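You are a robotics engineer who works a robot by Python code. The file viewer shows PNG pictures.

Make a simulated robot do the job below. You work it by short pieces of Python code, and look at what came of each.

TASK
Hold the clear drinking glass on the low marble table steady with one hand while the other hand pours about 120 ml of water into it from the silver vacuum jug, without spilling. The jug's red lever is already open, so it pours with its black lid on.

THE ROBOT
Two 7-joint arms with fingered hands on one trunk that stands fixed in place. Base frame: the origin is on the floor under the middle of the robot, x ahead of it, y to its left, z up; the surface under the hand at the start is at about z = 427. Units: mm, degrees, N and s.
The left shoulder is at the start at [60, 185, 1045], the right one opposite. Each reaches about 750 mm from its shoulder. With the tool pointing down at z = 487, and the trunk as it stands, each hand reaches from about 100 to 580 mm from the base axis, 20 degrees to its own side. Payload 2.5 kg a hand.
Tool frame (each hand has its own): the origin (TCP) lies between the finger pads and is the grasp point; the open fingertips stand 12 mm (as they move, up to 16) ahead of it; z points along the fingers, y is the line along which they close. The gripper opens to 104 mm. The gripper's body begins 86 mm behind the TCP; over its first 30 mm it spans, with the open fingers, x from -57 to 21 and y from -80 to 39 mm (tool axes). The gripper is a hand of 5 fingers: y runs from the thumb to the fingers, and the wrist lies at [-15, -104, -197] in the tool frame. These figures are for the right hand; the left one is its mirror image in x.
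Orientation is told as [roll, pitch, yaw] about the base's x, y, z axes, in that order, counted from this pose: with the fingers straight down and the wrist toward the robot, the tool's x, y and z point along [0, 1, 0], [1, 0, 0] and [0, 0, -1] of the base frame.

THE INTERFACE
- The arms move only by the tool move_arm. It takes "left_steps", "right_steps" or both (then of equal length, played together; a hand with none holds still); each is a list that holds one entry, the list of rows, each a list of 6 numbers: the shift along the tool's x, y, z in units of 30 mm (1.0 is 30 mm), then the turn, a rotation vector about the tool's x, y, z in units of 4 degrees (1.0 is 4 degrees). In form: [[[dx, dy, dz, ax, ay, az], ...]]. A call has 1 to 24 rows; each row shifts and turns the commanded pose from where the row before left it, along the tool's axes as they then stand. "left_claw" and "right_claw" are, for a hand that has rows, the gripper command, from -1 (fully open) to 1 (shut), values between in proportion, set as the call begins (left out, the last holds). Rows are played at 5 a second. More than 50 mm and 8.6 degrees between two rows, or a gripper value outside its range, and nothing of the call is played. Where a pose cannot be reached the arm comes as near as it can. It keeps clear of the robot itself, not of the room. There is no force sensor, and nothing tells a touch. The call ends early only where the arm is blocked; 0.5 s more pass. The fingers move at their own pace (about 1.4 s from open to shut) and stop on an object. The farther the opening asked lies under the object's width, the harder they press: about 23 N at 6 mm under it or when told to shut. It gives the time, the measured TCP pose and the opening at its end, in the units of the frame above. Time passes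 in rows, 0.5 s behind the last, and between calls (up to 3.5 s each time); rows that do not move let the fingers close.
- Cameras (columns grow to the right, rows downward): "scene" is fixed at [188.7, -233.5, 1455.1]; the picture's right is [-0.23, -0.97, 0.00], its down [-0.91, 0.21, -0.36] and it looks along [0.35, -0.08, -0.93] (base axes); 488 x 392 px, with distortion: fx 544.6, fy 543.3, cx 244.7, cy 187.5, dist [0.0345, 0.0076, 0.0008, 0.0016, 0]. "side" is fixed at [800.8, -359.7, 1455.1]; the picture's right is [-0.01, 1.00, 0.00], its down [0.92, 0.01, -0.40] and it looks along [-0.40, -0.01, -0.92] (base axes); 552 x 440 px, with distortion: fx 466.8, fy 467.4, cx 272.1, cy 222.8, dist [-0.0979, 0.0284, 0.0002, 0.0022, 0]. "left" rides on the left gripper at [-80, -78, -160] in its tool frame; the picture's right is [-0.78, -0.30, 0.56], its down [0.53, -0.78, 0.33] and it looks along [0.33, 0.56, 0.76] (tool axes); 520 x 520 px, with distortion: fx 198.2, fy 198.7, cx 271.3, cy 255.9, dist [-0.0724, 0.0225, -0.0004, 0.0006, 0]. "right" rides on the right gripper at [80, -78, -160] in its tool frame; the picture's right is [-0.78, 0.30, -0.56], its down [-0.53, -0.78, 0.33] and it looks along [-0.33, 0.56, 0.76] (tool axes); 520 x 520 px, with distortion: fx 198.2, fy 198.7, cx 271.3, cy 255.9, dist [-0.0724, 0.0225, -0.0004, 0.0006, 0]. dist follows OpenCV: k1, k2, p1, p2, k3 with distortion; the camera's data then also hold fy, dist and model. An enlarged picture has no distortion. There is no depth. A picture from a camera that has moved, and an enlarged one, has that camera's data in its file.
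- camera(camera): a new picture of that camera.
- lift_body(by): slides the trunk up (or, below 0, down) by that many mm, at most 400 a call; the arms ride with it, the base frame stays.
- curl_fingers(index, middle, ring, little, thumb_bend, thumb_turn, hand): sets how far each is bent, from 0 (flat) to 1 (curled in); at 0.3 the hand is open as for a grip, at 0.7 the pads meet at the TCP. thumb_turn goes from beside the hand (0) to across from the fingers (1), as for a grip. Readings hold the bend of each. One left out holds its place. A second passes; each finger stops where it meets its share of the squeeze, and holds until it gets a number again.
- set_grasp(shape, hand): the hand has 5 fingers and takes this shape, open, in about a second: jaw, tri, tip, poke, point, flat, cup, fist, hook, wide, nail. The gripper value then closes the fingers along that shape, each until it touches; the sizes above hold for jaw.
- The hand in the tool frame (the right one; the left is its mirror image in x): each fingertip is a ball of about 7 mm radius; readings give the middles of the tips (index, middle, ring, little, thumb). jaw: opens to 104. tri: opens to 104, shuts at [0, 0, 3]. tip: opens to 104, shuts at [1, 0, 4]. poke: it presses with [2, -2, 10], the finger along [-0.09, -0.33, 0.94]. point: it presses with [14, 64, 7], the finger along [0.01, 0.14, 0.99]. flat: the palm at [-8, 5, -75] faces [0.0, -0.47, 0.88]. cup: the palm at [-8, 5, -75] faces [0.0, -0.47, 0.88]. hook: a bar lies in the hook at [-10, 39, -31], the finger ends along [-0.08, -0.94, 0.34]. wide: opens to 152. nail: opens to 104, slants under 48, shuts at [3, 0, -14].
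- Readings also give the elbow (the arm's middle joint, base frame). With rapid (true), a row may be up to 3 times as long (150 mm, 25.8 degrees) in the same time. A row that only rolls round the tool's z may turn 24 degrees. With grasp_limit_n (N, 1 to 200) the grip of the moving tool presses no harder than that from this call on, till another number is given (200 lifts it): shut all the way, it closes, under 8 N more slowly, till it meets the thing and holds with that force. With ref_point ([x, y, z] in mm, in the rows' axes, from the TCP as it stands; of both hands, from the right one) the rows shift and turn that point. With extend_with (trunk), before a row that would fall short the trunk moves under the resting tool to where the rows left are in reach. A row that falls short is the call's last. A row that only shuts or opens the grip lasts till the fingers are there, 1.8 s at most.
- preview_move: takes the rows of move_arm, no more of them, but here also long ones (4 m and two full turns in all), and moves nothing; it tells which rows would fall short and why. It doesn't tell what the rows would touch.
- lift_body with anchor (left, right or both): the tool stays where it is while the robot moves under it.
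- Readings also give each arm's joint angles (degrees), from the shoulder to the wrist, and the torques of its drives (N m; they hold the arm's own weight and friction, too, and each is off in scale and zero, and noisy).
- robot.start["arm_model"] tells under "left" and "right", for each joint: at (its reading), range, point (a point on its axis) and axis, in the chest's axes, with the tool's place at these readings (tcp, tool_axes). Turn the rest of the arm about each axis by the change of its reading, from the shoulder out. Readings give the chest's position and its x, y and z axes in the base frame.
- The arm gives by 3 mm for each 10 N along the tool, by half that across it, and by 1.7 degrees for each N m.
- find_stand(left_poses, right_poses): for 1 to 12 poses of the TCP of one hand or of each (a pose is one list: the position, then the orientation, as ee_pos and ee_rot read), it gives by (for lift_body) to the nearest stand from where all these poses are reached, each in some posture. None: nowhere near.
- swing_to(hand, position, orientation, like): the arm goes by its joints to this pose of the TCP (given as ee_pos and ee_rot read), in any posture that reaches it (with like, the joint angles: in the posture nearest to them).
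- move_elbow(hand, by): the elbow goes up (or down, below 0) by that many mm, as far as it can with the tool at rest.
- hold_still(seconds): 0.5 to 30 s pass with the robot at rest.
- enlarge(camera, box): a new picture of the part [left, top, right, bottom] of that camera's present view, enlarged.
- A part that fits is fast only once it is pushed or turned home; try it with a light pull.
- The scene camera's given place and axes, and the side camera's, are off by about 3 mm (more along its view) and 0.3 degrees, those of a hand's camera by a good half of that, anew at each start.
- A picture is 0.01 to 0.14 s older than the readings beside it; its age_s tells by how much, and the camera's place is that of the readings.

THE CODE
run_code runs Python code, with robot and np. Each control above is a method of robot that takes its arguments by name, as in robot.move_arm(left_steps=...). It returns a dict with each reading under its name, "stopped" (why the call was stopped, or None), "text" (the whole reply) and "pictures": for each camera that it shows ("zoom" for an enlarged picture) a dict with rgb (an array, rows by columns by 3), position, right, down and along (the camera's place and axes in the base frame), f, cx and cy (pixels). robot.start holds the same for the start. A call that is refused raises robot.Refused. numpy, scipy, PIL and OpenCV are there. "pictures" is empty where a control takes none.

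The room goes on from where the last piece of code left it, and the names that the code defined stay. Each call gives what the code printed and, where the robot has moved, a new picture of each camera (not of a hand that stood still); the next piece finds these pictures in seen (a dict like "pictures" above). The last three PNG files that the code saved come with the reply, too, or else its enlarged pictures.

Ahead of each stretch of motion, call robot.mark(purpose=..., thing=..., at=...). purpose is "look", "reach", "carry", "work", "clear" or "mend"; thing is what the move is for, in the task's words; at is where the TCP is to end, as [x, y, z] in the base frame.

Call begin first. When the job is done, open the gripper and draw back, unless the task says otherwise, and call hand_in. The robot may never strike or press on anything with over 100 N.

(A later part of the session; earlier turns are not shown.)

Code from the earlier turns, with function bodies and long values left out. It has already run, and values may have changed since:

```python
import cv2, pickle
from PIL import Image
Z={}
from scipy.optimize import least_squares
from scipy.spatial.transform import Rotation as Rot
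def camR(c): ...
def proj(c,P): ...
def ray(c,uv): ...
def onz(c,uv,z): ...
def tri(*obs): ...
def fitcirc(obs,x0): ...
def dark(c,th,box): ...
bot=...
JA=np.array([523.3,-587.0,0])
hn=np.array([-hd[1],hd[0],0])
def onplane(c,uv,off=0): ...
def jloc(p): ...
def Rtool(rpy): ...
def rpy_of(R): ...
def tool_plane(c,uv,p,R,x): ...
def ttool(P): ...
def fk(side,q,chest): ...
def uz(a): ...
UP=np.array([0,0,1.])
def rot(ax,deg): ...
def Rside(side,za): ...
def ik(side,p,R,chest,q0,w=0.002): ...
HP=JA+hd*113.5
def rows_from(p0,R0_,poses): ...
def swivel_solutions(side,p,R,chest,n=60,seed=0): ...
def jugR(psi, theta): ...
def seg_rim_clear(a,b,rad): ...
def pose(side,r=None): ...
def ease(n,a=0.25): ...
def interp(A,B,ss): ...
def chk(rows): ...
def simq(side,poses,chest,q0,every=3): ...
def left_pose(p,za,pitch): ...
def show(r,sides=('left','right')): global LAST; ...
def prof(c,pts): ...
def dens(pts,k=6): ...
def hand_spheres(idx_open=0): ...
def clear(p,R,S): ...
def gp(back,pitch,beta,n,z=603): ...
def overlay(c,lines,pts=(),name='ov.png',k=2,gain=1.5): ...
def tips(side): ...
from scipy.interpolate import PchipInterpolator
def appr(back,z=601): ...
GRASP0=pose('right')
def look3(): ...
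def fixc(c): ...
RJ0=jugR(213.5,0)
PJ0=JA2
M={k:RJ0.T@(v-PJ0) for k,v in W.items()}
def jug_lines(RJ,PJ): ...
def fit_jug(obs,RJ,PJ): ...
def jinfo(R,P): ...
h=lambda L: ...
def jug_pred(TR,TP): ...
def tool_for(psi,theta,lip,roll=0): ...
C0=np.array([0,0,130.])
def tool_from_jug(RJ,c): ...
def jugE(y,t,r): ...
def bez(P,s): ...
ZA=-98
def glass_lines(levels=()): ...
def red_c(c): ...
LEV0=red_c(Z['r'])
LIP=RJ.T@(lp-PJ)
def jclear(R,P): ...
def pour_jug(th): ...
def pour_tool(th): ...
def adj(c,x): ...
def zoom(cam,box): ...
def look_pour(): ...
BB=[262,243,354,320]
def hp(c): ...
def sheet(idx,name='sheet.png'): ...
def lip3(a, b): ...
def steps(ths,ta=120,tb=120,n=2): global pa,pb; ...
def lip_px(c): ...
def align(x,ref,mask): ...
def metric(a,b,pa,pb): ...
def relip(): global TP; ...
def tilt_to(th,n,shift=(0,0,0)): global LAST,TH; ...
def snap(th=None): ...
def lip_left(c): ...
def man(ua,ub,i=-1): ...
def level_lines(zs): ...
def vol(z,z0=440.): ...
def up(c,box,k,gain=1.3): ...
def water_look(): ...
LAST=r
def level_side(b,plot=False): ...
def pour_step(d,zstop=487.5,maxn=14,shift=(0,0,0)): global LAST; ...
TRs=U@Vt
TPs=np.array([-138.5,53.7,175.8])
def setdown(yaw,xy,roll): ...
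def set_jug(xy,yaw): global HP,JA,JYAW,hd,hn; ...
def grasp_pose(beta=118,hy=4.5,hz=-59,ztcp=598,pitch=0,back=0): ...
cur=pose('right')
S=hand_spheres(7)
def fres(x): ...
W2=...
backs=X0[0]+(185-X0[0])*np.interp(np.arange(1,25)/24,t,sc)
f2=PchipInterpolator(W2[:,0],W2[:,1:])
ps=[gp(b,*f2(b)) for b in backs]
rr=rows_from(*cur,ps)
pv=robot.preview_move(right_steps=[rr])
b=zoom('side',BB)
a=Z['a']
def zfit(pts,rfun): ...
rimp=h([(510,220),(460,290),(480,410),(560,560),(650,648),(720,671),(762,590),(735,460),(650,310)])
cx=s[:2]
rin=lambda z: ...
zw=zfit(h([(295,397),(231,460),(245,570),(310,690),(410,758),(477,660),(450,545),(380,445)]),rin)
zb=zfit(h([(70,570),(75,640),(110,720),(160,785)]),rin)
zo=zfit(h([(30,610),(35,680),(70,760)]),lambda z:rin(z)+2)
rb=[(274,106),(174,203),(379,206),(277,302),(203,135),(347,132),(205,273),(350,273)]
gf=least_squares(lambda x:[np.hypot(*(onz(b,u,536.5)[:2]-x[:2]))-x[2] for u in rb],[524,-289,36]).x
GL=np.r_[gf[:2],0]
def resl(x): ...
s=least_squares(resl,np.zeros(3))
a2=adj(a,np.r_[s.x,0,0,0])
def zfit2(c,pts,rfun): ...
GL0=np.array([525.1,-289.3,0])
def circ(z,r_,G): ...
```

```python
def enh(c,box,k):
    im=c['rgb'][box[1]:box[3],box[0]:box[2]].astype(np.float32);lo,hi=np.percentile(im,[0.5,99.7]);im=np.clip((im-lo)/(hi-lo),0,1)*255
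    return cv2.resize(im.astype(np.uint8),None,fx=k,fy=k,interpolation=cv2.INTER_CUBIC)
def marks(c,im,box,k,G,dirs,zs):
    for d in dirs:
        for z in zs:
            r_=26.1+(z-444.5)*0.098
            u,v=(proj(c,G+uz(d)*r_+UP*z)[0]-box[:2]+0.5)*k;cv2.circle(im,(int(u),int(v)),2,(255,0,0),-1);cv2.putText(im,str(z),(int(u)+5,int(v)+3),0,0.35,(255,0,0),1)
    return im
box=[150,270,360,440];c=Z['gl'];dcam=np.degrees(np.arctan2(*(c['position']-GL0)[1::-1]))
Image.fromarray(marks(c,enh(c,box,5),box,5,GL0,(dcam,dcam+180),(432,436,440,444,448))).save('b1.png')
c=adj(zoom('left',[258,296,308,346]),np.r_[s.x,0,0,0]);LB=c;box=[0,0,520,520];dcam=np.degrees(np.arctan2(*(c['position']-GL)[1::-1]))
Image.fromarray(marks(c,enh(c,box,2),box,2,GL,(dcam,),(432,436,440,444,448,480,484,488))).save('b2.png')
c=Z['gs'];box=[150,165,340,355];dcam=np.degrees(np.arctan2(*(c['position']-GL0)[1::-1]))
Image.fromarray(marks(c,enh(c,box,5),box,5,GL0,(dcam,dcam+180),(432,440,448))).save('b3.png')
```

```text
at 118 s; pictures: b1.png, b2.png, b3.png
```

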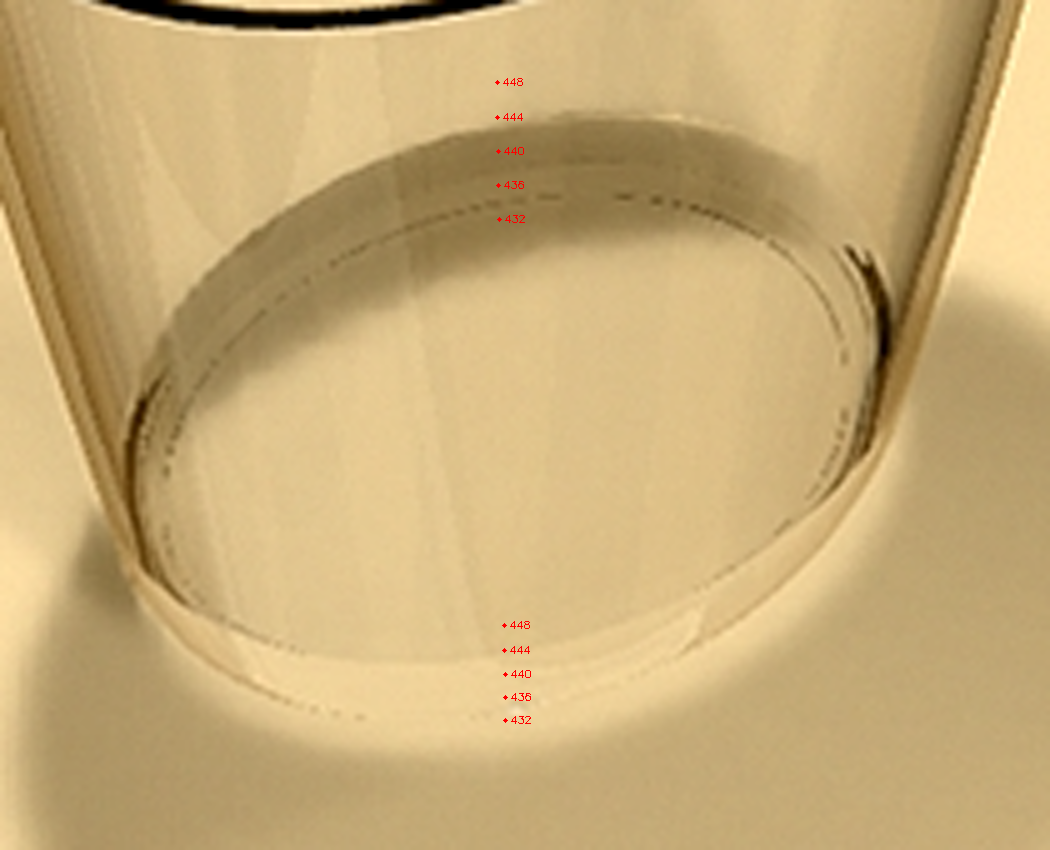

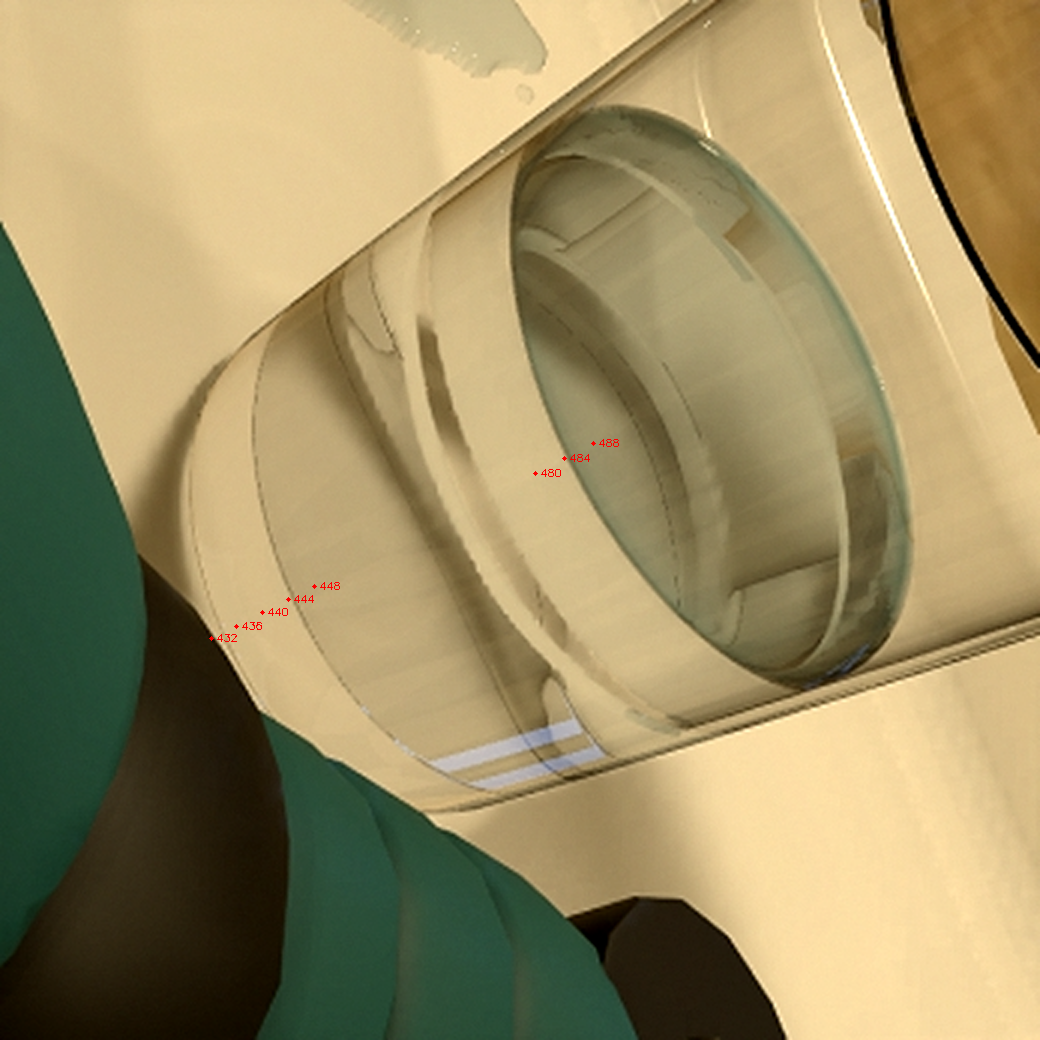

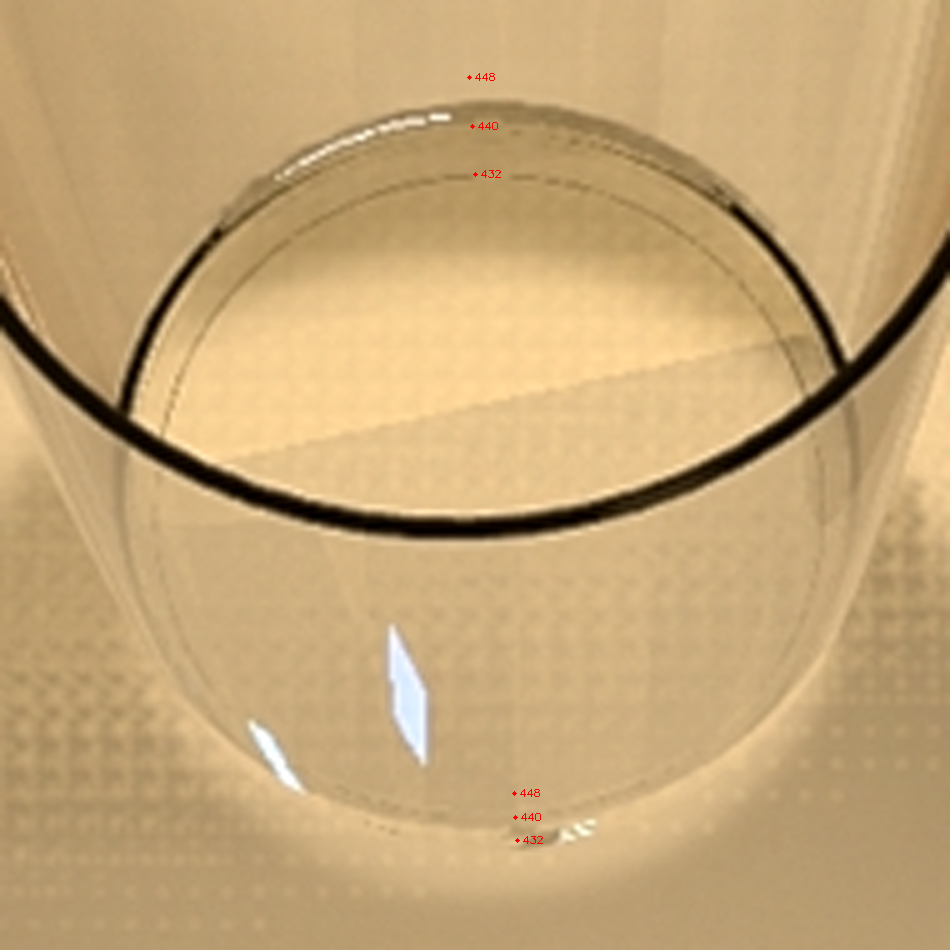

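```python
def vol(z,z0=442.5):
    r0=25.9;r_=25.9+(z-z0)*(35.3-25.9)/(536.5-z0);return np.pi*(z-z0)*(r0*r0+r0*r_+r_*r_)/3000
print([(z,round(vol(z),1)) for z in (484,485,486,490,491,492)])
cur=pose('right');ch=np.array(LAST['chest position'])
s2=least_squares(fres,[185,24,122,28,680]);print(s2.x,s2.fun)
W3=np.array([(-7,2.8,120,30,601),(0,4,120,30.5,600.5),(10,6,120,32,600),(25,8.5,120,33,600),(40,11,120.5,33,600),(55,13,121,31.5,600.5),(70,15,121.5,27,601),(85,17.5,122,22.5,601),(100,19.5,122,21,602),(120,22,122,22,606),(150,24,122,25,630),tuple(s2.x)],float)
f3=PchipInterpolator(W3[:,0],W3[:,1:])
t=np.linspace(0,1,2001);v=np.interp(t,[0,0.2,0.45,0.85,1],[0.3,1.7,1.0,0.7,0.15]);sc=np.cumsum(v);sc=(sc-sc[0])/(sc[-1]-sc[0])
backs=s2.x[0]+(-7-s2.x[0])*np.interp(np.arange(1,25)/24,t,sc)
ps=[gp(b_,*f3(b_)) for b_ in backs];q=np.array(LAST['right_joint angles'])
for b_,(p,R) in list(zip(backs,ps))[7:]:
    q,e=ik('right',p,R,ch,q,w=0.05);pts=fk('right',q,ch)[2]
    g=min(seg_rim_clear(pts[3],pts[5],35),seg_rim_clear(pts[5],p+R@np.array([-15,-40,-110]),38))
    print(round(b_),p,np.round(clear(p,R,S)),'glass',round(g),'elb',pts[3])
RJ1=jugE(JYAW,0,0);PJ1=JA+UP*427
print('grip now',RJ1.T@(ps[-1][0]-PJ1),'first',RJ0.T@(GRASP0[0]-PJ0))
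rr=rows_from(*cur,ps);print(chk(rr));print(robot.preview_move(right_steps=[rr])['text'])
Z['a']=zoom('right',[240,160,360,300]);Z['b']=zoom('side',[105,205,235,340])
for k in 'ab': overlay(Z[k],jug_lines(RJ1,PJ1),tips('right'),f'ov_{k}.png')
```

```text
[(484, 102.2), (485, 105.1), (486, 107.9), (490, 119.6), (491, 122.5), (492, 125.5)]
[184.4  24.1 121.8  28.9 681.2] [ 0. -0.  0.  0. -0. -0.]
103 [ 591.9 -454.   622.5] [20. 11.] glass 83 elb [ 283.  -254.   497.9]
92 [ 598.  -461.8  616.7] [15. 11.] glass 77 elb [ 280.2 -257.4  495.3]
82 [ 604.5 -468.4  612.4] [11. 10.] glass 72 elb [ 278.5 -260.2  494.2]
73 [ 611.8 -473.7  609. ] [8. 8.] glass 64 elb [ 278.1 -262.   494.7]
65 [ 618.7 -478.8  606.1] [6. 6.] glass 56 elb [ 278.7 -263.7  496.5]
57 [ 625.4 -483.9  603.5] [5. 7.] glass 50 elb [ 279.7 -265.4  499.1]
49 [ 630.9 -489.6  601.3] [3. 5.] glass 44 elb [ 280.5 -267.4  501.7]
42 [ 635.8 -495.5  599.5] [3. 5.] glass 39 elb [ 281.4 -269.6  504.6]
35 [ 640.1 -501.5  598.2] [2. 6.] glass 34 elb [ 282.3 -271.9  507.6]
28 [ 644.2 -507.4  597.3] [3. 6.] glass 30 elb [ 283.2 -274.2  511. ]
21 [ 648.1 -513.   596.7] [4. 6.] glass 27 elb [ 284.  -276.7  514.2]
14 [ 651.5 -518.7  596.4] [4. 7.] glass 25 elb [ 284.8 -279.2  517.7]
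8 [ 654.6 -524.2  596.4] [5. 7.] glass 23 elb [ 285.6 -281.6  521.4]
3 [ 657.2 -529.6  597. ] [4. 5.] glass 22 elb [ 286.4 -284.1  525.2]
-2 [ 659.5 -533.6  597.6] [4. 5.] glass 21 elb [ 287.4 -285.9  528.9]
-5 [ 661.2 -536.4  598.1] [4. 3.] glass 21 elb [ 288.3 -287.   532. ]
-7 [ 662.2 -538.1  598.4] [4. 2.] glass 21 elb [ 288.9 -287.6  534. ]
grip now [-143.5   52.2  171.4] first [-143.2   51.8  172. ]
(np.float64(23.7), np.float64(1.6), 24)
every row is in reach
right fingertips at the last pose, as now bent (base frame): [[633.0, -599.0, 603.0], [640.0, -593.0, 585.0], [636.0, -591.0, 570.0], [620.0, -580.0, 554.0], [688.0, -484.0, 599.0]]
at 120 s; pictures: scene, side, ov_a.png, ov_b.png
```

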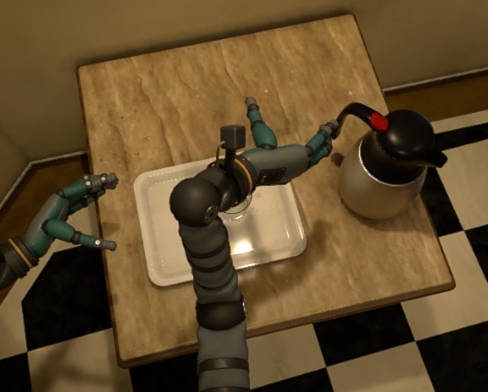

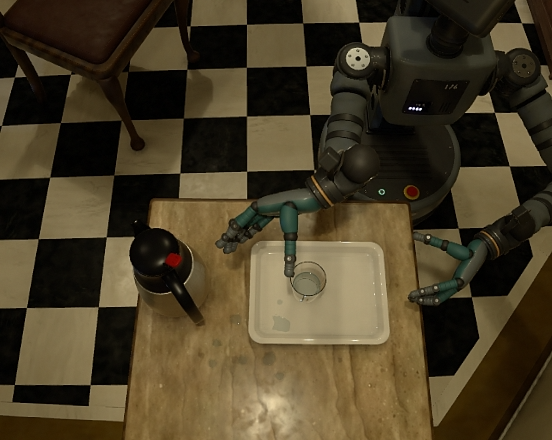

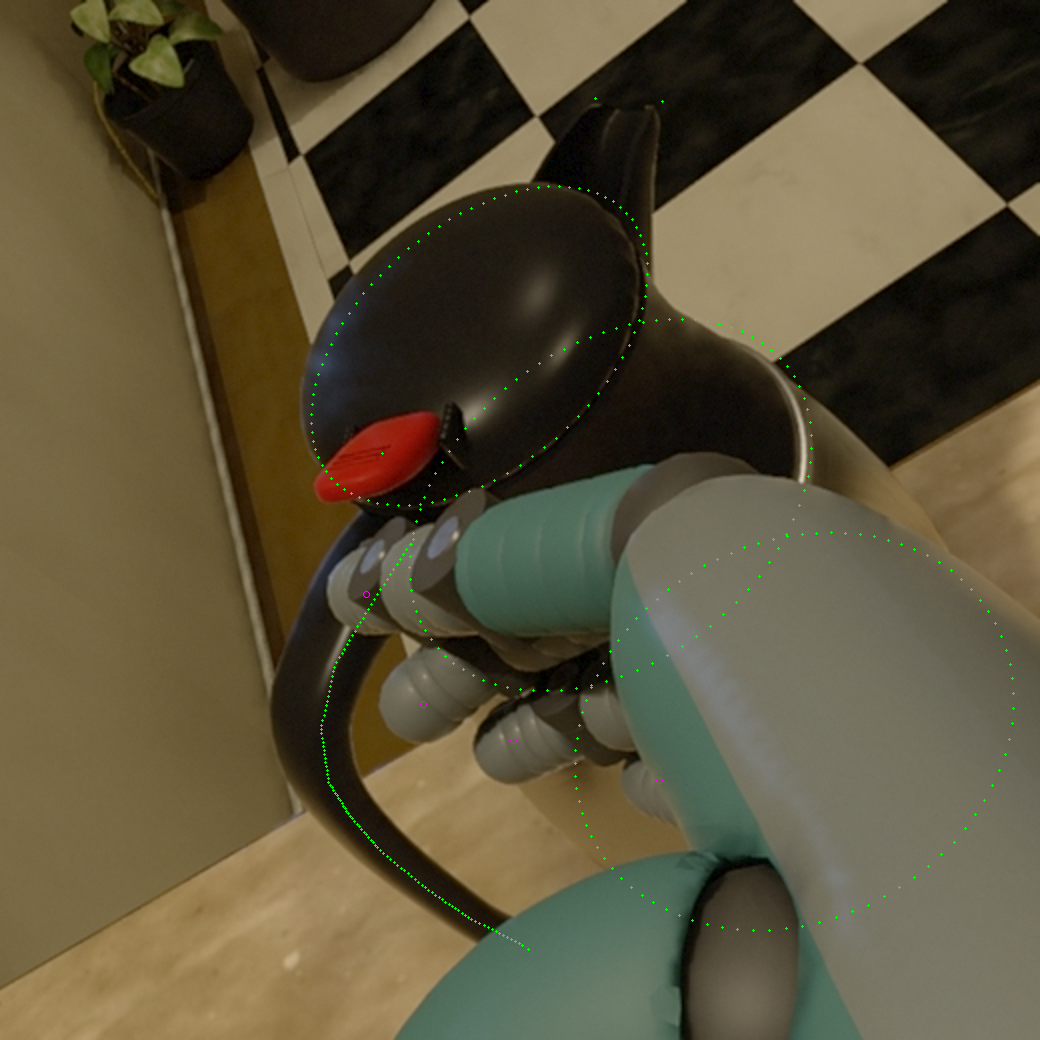

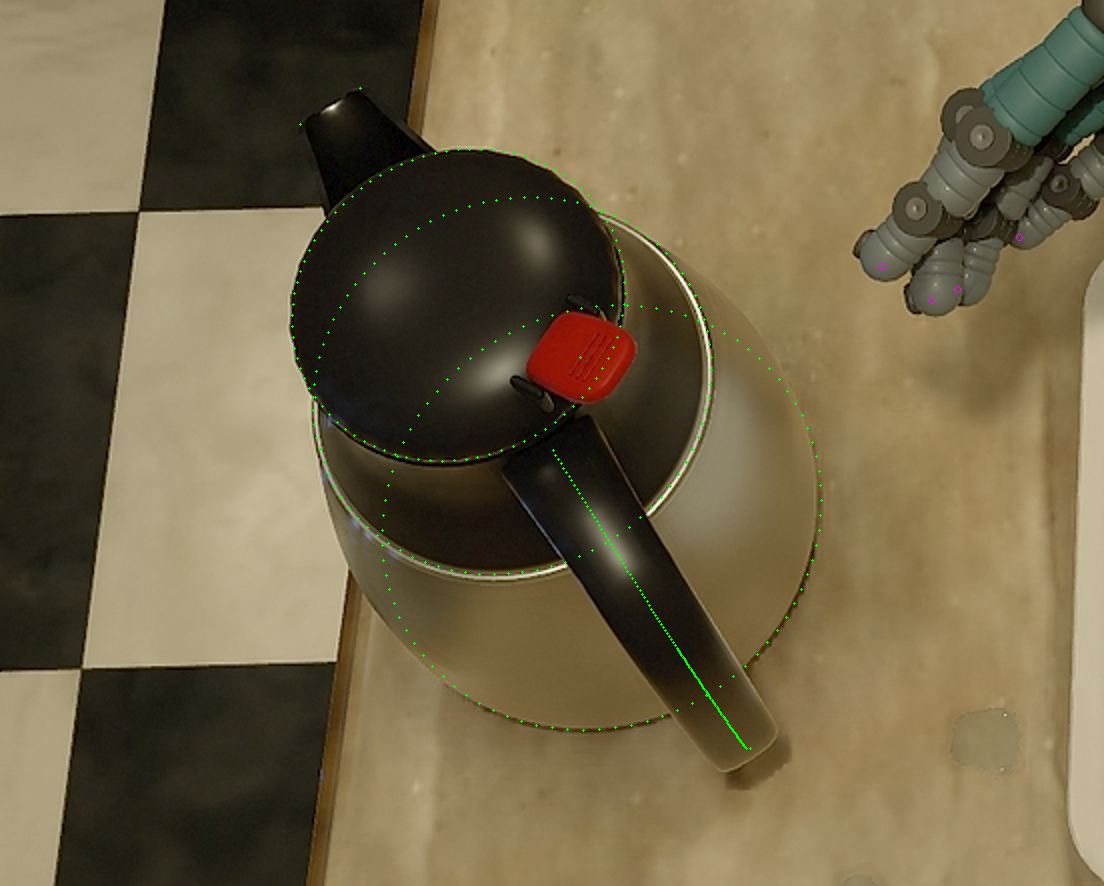

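```python
robot.mark(purpose="mend",thing="silver vacuum jug",at=[float(v) for v in ps[-1][0]])
r=robot.move_arm(right_steps=[rr]);show(r,['right']);print(ps[-1][0],rpy_of(ps[-1][1]))
if r['stopped'] is None and np.linalg.norm(pose('right')[0]-ps[-1][0])<5:
    r=robot.curl_fingers(index=1.0,middle=1.0,ring=1.0,little=1.0,hand="right")
    r=robot.hold_still(seconds=1.3);show(r,['right'])
Z['a']=zoom('right',[205,135,395,325]);Z['b']=zoom('side',[95,200,265,370]);Z['c']=zoom('scene',[280,50,470,220])
for k in 'abc': overlay(Z[k],jug_lines(RJ1,PJ1),tips('right'),f'ov_{k}.png')
```

```text
t 126.8 stopped None chest [2.8, 0.3, 635.1]
right [660.2, -538.5, 596.7] [87.4, 1.1, -114.3] w 112.1 q [59.6, 22.8, 0.1, 48.9, -56.4, -50.1, 150.5] elb [284.3, -290.2, 525.0]
   tq [12.51, 2.22, 0.98, 3.97, -0.65, 0.45, -0.14] bend [0.24, 0.3, 0.3, 0.32, 0.34, 0.97] tips [[7.0, 66.7, -0.3], [-11.4, 59.3, 4.4], [-27.0, 60.6, 0.2], [-42.8, 56.0, -18.0], [0.5, -60.2, 2.0]]
[ 662.2 -538.1  598.4] [  87.6    1.4 -114.8]
t 129.8 stopped None chest [3.9, -1.7, 635.7]
right [659.4, -538.7, 595.6] [87.5, 1.0, -114.1] w 37.9 q [59.4, 22.9, 0.1, 49.1, -56.3, -49.8, 150.4] elb [283.9, -286.9, 525.6]
   tq [13.38, 1.4, 0.13, 4.58, -0.59, 0.84, -0.02] bend [0.76, 0.91, 0.88, 0.76, 0.34, 0.98] tips [[4.6, -6.3, -4.3], [-10.1, -18.8, -40.2], [-22.5, -24.1, -36.0], [-36.0, -9.3, -15.4], [0.1, -60.2, 0.6]]
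at 131 s; pictures: scene, right, side, ov_a.png, ov_b.png, ov_c.png
```

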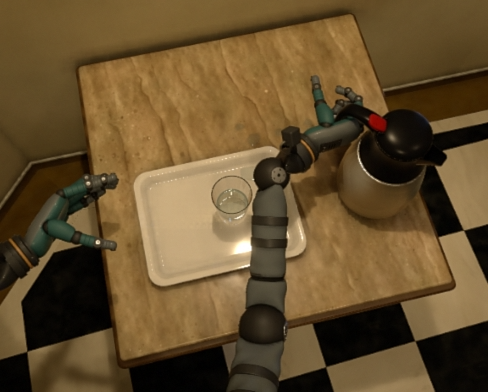

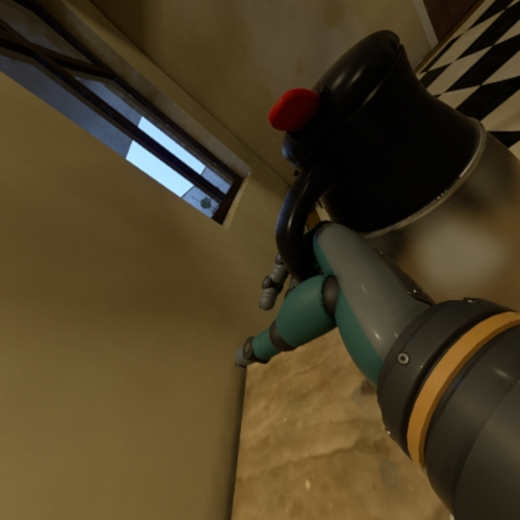

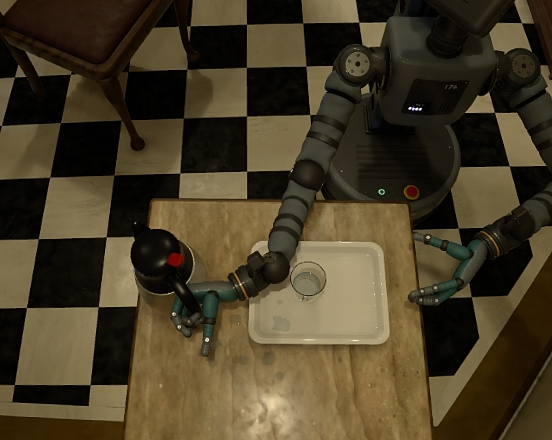

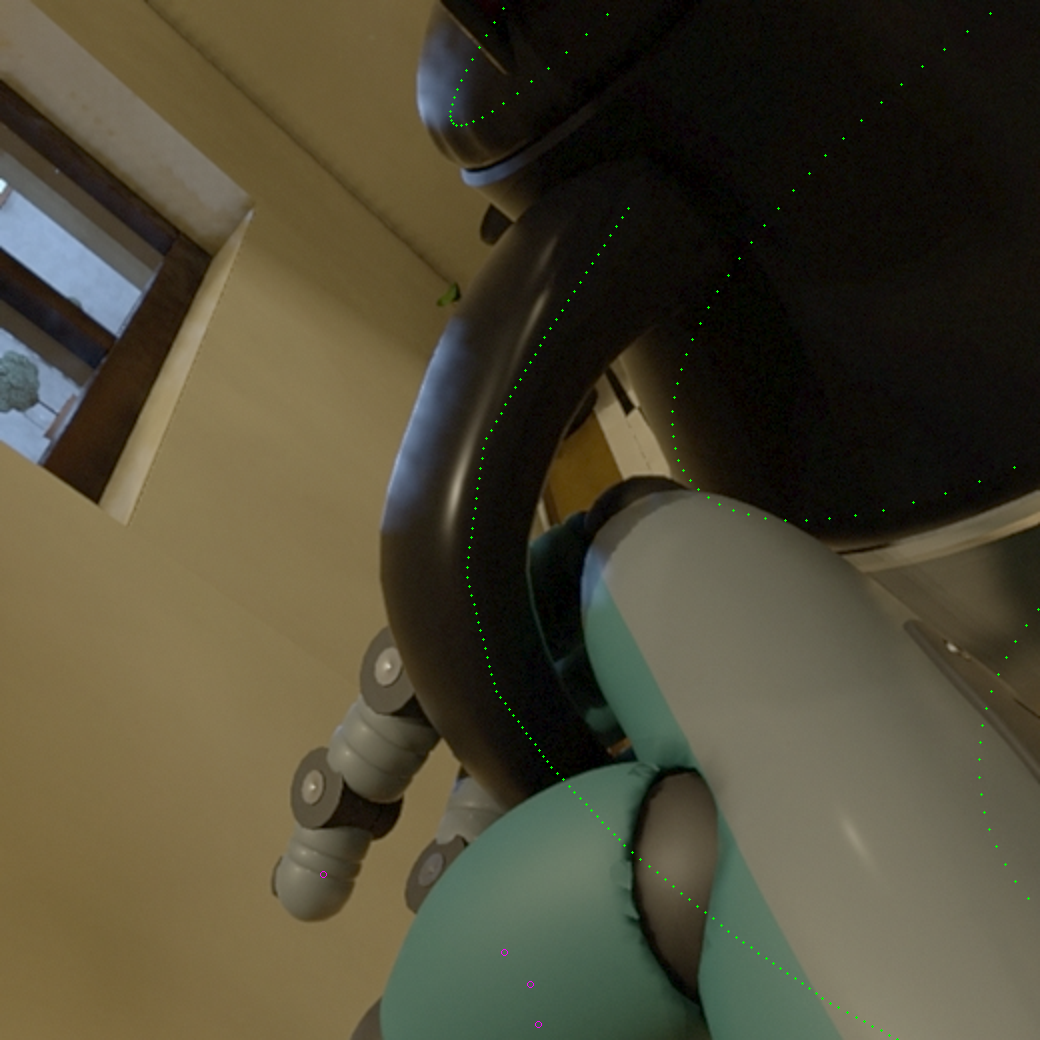

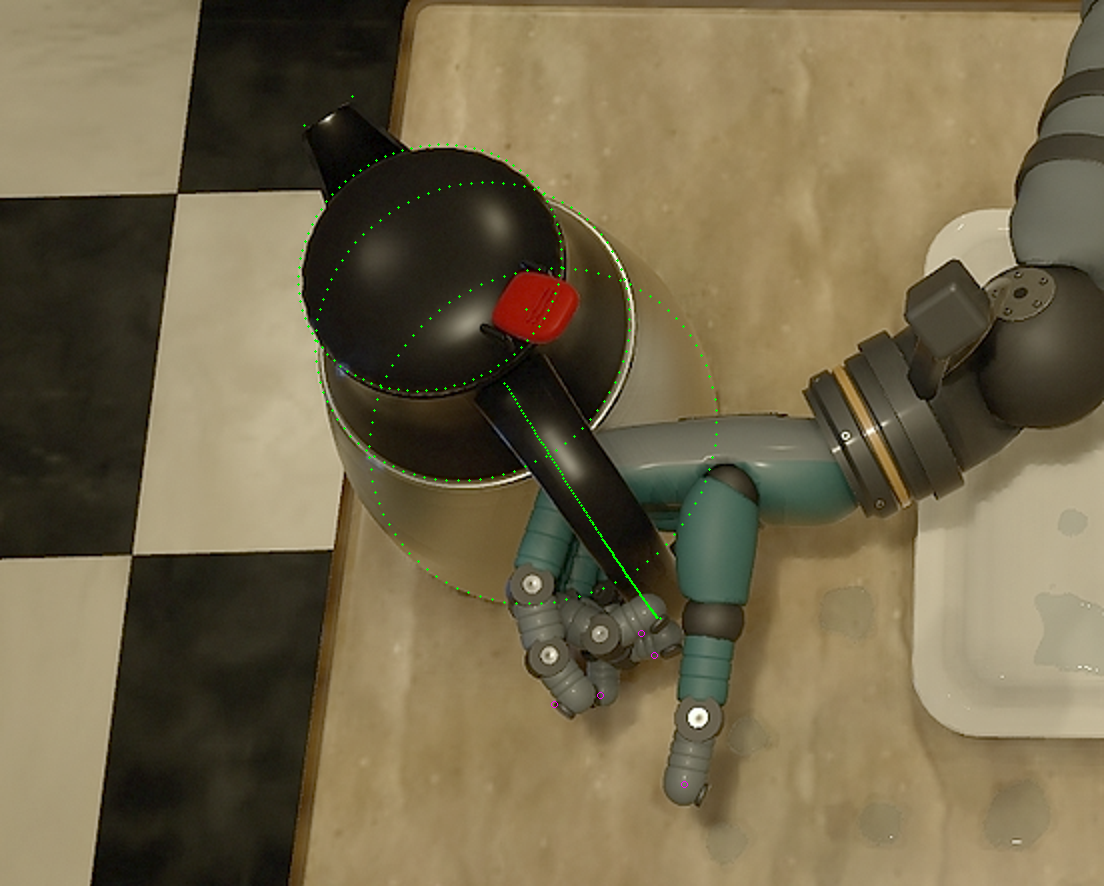

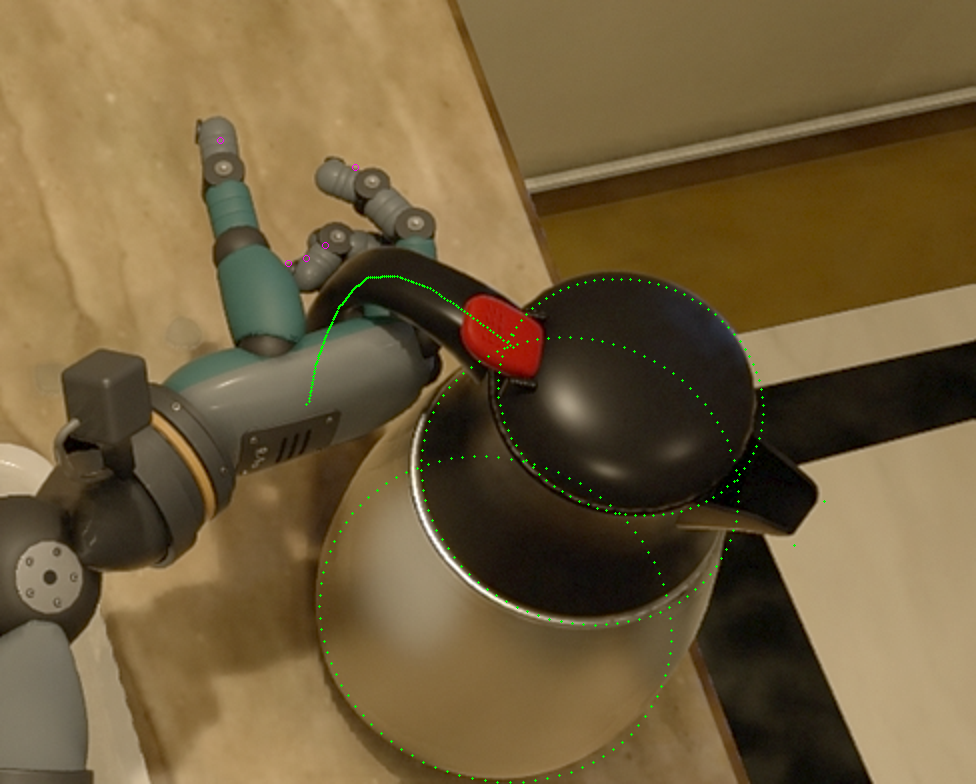

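```python
cur=pose('right');piv=HP+UP*604;Q=rot(hn,8)
tgt=(piv+Q@(cur[0]-piv)+UP*52+np.array([-3,4,0]),Q@cur[1])
rr=rows_from(*cur,interp(cur,tgt,ease(12,0.35)))
r=robot.move_arm(right_steps=[rr]);show(r,['right']);print(tgt[0],rpy_of(tgt[1]))
RJp,PJp=jug_pred(TRs,TPs);jinfo(RJp,PJp)
Z['a']=zoom('left',[270,215,430,375]);Z['b']=zoom('side',[95,200,265,370]);Z['c']=zoom('scene',[280,50,470,220])
Z['r']=zoom('right',[270,50,520,300]);print('lever',red_c(Z['r']),LEV0)
for k in 'abc': overlay(Z[k],jug_lines(RJp,PJp),tips('right'),f'ov_{k}.png')
```

```text
t 135.6 stopped None chest [4.1, -1.3, 635.0]
right [656.9, -535.8, 645.8] [83.6, -5.5, -114.6] w 57.9 q [63.9, 23.2, -0.3, 53.1, -52.7, -53.7, 134.6] elb [293.1, -289.7, 545.5]
   tq [18.74, 4.21, -1.14, 7.66, -2.57, 1.96, -1.4] bend [0.96, 1.0, 0.98, 0.77, 0.33, 0.99] tips [[4.1, -10.3, -52.4], [-8.2, -9.2, -58.3], [-24.7, -14.5, -60.4], [-33.5, -12.2, -17.7], [0.1, -60.4, 1.4]]
[ 655.2 -535.5  643.9] [  83.4   -5.9 -113.9]
jug yaw,tilt,roll [-143.2    2.9   -3.4] base [ 514.7 -561.9  466.7] lowest [ 511.8 -630.6  461.3] lip [ 454.7 -626.3  692.1]
lever [106.8  93.5] [ 96.8 135. ]
at 137 s; pictures: scene, right, side, ov_a.png, ov_b.png, ov_c.png
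```

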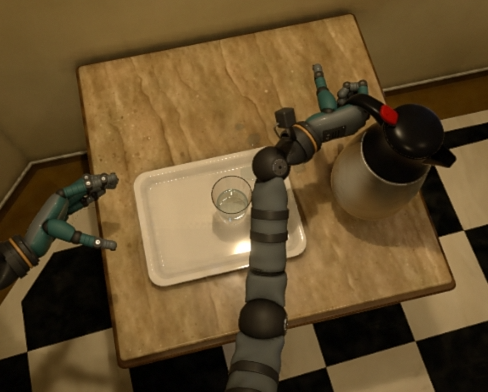

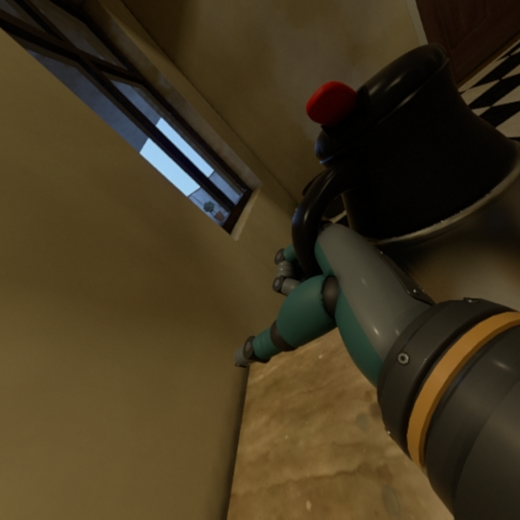

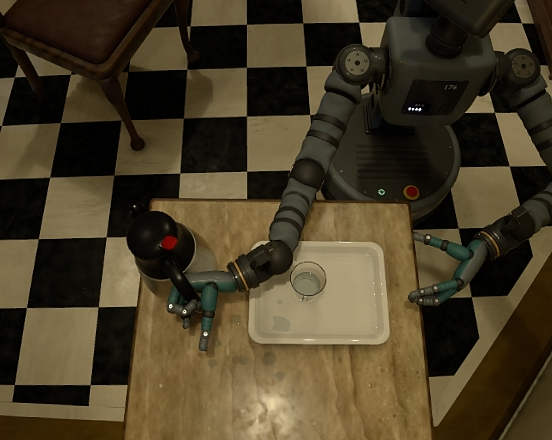

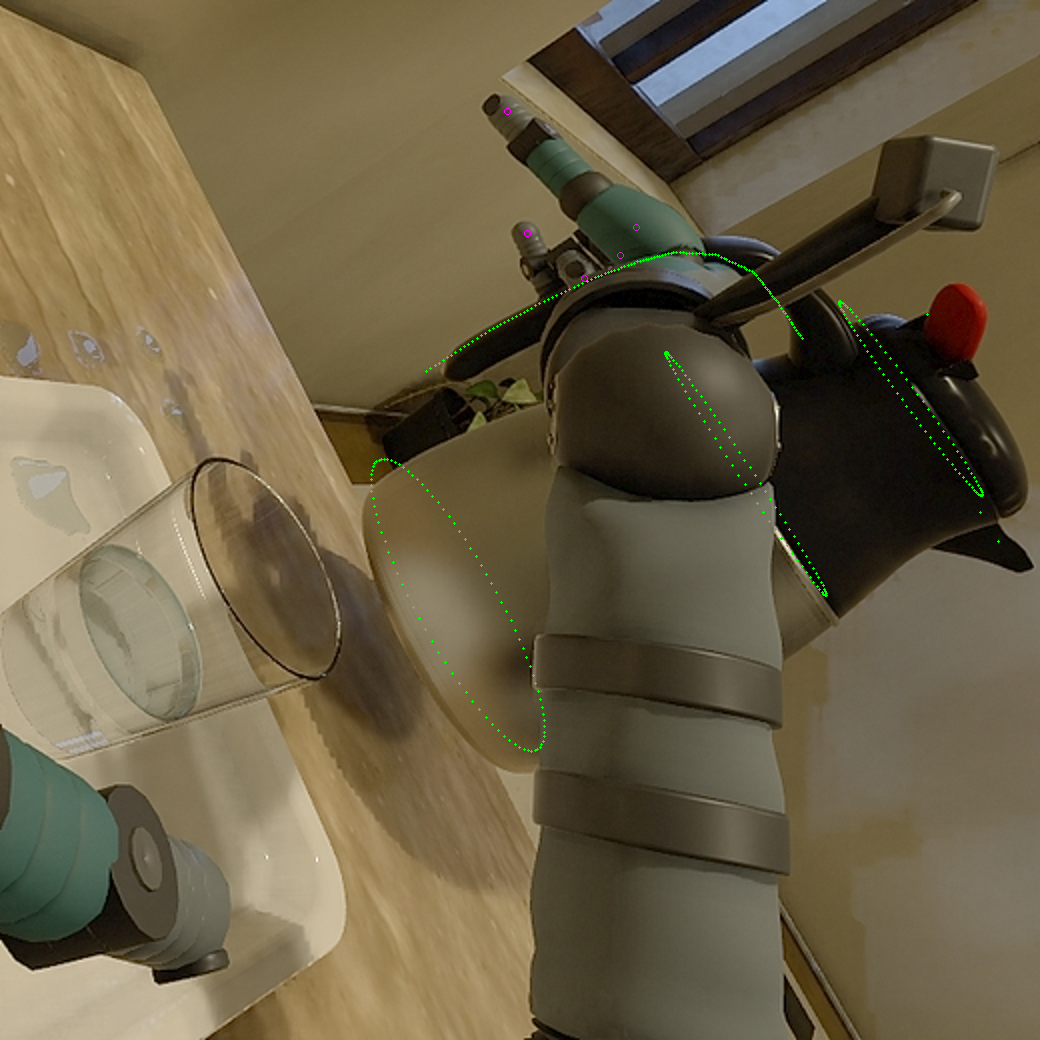

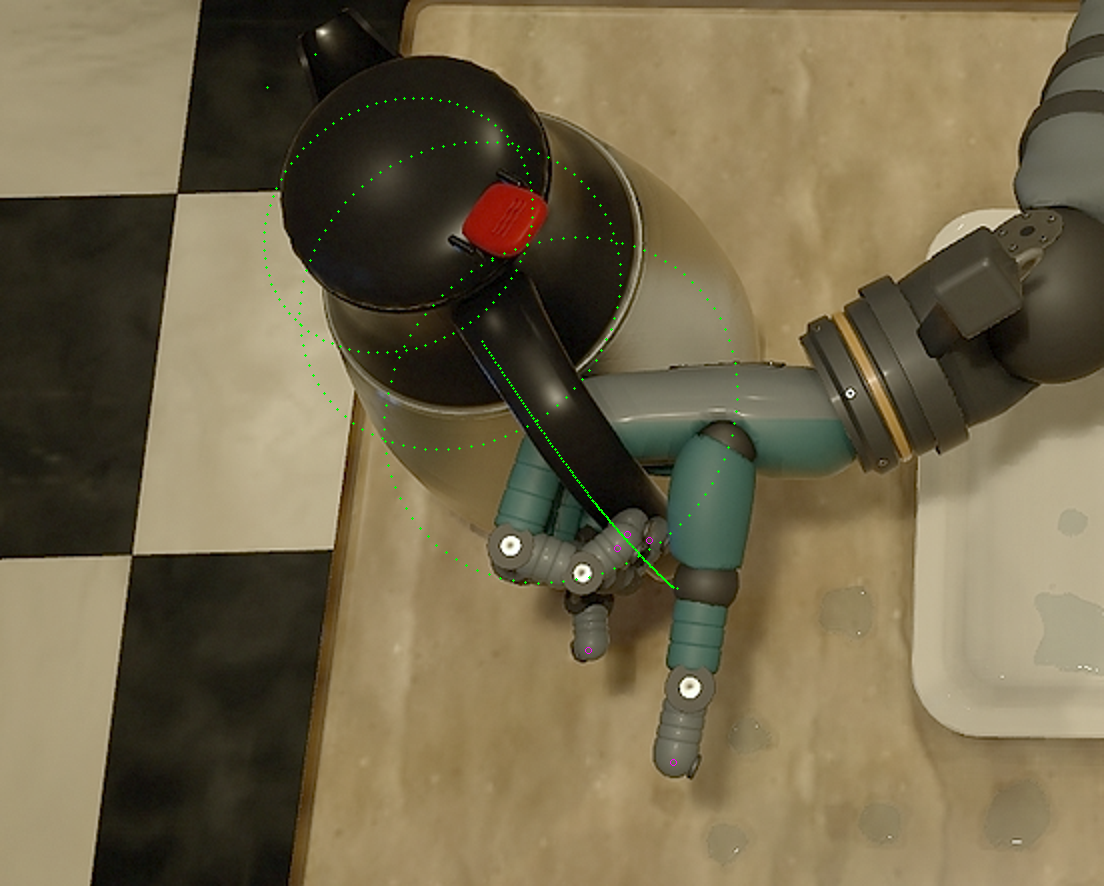

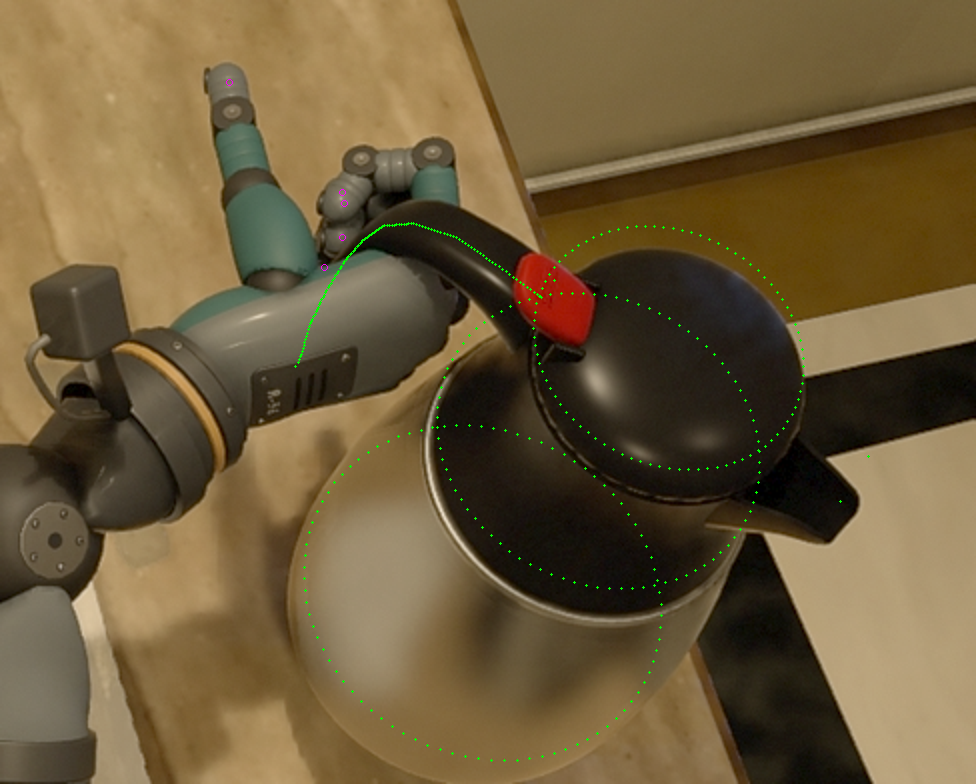

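```python
obs=[(Z['b'],'lever',red_c(Z['b'])),(Z['c'],'lever',red_c(Z['c'])),(Z['b'],'sL',h((351,9))),(Z['b'],'sR',h((298,42))),(Z['c'],'sL',h((830,543))),(Z['c'],'sR',h((859,500))),
 (Z['b'],'ring',h([(640,240),(620,170),(560,119),(620,320),(460,411),(370,385),(328,320)])),(Z['c'],'ring',h([(428,445),(447,520),(510,587),(610,622),(700,595),(450,375)])),
 (Z['b'],'lid',h([(281,190),(305,270),(400,310),(549,165)])),(Z['c'],'lid',h([(533,380),(570,460),(675,501),(804,390)]))]
RJ,PJ,e=fit_jug(obs,RJp,PJp);print(e);jinfo(RJ,PJ)
cur=pose('right');TR=RJ.T@cur[1];TP=RJ.T@(cur[0]-PJ);print(TR*100,TP)
ch=np.array(LAST['chest position']);PSI=-7
e0=Rot.from_matrix(RJ).as_euler('ZYX',degrees=True);c0=PJ+RJ@C0
RJe=jugE(PSI,9,0);ce=np.array([455,-281,732.])-RJe@LIP+RJe@C0;print(c0,ce)
CARRY=[c0,c0+np.array([-45,30,60]),np.array([395,-450,650]),ce]
ss=ease(24,0.25);JP=[(jugE(*(e0+(np.array([PSI,9,0])-e0)*s_)),bez(CARRY,s_)) for s_ in ss]
pr_=[tool_from_jug(*j) for j in JP];rr=rows_from(*cur,pr_);print(chk(rr))
q=np.array(LAST['right_joint angles'])
for (R,c),(p,Rt) in list(zip(JP,pr_))[1::2]:
    bb=c-R@C0;ht=bb+R@M['htip'];q,e=ik('right',p,Rt,ch,q,w=0.05);pts=fk('right',q,ch)[2]
    print(bb,'body-glass',round(np.hypot(*(bb-GL)[:2])-76-37),'htip',round(ht[2]),round(np.hypot(*(ht-GL)[:2])-50),q,'elb',pts[3],'arm-glass',round(seg_rim_clear(pts[3],pts[5],34)))
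Lg=left_pose(GL+UP*504,ZA,9);Lg=(Lg[0]-Lg[1][:,2]*2,Lg[1])
curL=pose('left');sl=np.r_[np.zeros(6),ease(18,0.3)]
oL=interp(curL,Lg,np.minimum(1,sl*1.6))
ctrl=[curL[0],curL[0]+np.array([22,-45,-35]),Lg[0]-uz(ZA)*90+UP*18,Lg[0]]
pl_=[(bez(ctrl,s_),o[1]) for s_,o in zip(sl,oL)];rl=rows_from(*curL,pl_);print(chk(rl))
for p,R in pl_[14::2]: print('glass in left tool',R.T@(GL+UP*p[2]-p))
print(robot.preview_move(right_steps=[rr],left_steps=[rl])['text'])
for th in (40,60,80,92):
    p,R=pour_tool(th);q,e=ik('right',p,R,ch,q,w=0.02);print(th,q,round(e,1))
```

```text
0.6765311460706307
jug yaw,tilt,roll [-147.     3.8   -4.1] base [ 504.6 -551.1  471.9] lowest [ 491.3 -618.5  465.1] lip [ 439.1 -615.8  695.7]
[[-20.6  83.2 -51.5]
 [ -2.8  52.1  85.3]
 [ 97.8  19.   -8.4]] [-147.4   58.1  169. ]
[ 502.4 -563.8  601.3] [ 365.2 -272.   647.9]
(np.float64(32.9), np.float64(7.2), 24)
[ 500.1 -548.2  477.1] body-glass 147 htip 558 157 [ 59.1  24.    1.3  61.7 -45.7 -53.5 128. ] elb [ 284.6 -294.3  526.7] arm-glass 63
[ 490.  -540.9  487. ] body-glass 141 htip 569 132 [ 51.2  27.1   2.8  78.8 -29.7 -55.9 116.6] elb [ 262.3 -307.9  501.1] arm-glass 85
[ 474.2 -527.2  499. ] body-glass 130 htip 582 97 [ 41.5  33.6   5.8  97.6  -7.5 -59.9 107.2] elb [ 226.  -335.4  481.7] arm-glass 128
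[ 456.5 -508.9  508.5] body-glass 117 htip 592 74 [ 31.6  40.2  13.7 111.9  15.4 -62.  100.8] elb [ 185.9 -362.   473.1] arm-glass 179
[ 438.4 -486.6  514.9] body-glass 102 htip 600 73 [ 22.4  43.1  26.1 121.1  39.2 -63.2  92.5] elb [ 152.2 -375.1  466.1] arm-glass 228
[ 420.2 -460.2  518.8] body-glass 87 htip 605 94 [ 17.2  41.9  39.  125.7  62.9 -68.2  82. ] elb [ 134.7 -373.9  456.7] arm-glass 267
[ 402.3 -429.5  520.7] body-glass 73 htip 607 126 [ 16.1  40.1  48.6 126.6  83.6 -76.5  74.8] elb [ 130.3 -369.6  450.5] arm-glass 294
[ 385.2 -394.5  521.2] body-glass 62 htip 609 160 [ 16.8  39.2  54.  125.4 100.9 -84.6  71.8] elb [ 131.8 -367.4  448.9] arm-glass 307
[ 369.3 -354.9  520.8] body-glass 56 htip 609 190 [ 18.2  38.7  55.3 123.7 115.3 -90.7  71.4] elb [ 136.3 -366.   449.2] arm-glass 308
[ 356.  -313.7  520.1] body-glass 57 htip 610 214 [ 19.9  38.1  53.  122.5 126.4 -94.   71.9] elb [ 143.2 -363.5  449.7] arm-glass 299
[ 348.3 -284.   519.6] body-glass 63 htip 610 226 [ 21.4  37.5  49.5 122.2 132.5 -95.   72.2] elb [ 149.9 -360.5  449.9] arm-glass 288
[ 345.  -269.6  519.5] body-glass 68 htip 610 231 [ 22.3  37.1  47.4 122.1 135.  -95.2  72.2] elb [ 153.7 -358.7  449.9] arm-glass 281
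(np.float64(18.0), np.float64(0.0), 24)
glass in left tool [-17.8   6.  116.9]
glass in left tool [-13.2   2.7  87.4]
glass in left tool [-8.2  0.7 54.8]
glass in left tool [-3.6  0.  24.4]
glass in left tool [-0.9 -0.   6. ]
every row is in reach
left fingertips at the last pose, as now bent (base frame): [[581.0, -301.0, 506.0], [582.0, -300.0, 489.0], [582.0, -293.0, 473.0], [581.0, -273.0, 461.0], [465.0, -282.0, 507.0]]
right fingertips at the last pose, as now bent (base frame): [[245.0, -250.0, 714.0], [250.0, -254.0, 702.0], [246.0, -258.0, 686.0], [231.0, -217.0, 677.0], [178.0, -221.0, 707.0]]
40 [ 23.6  46.6  32.7 110.6 132.8 -90.2  89.1] 0.0
60 [ 29.   51.7  20.8 101.3 133.2 -88.7 100.5] 0.0
80 [ 54.5  50.9   1.6  82.4 129.5 -93.7 118.5] 0.0
92 [ 69.2  46.7  -7.8  66.5 125.4 -99.  125.9] 0.0
at 139 s; pictures: scene, side
```

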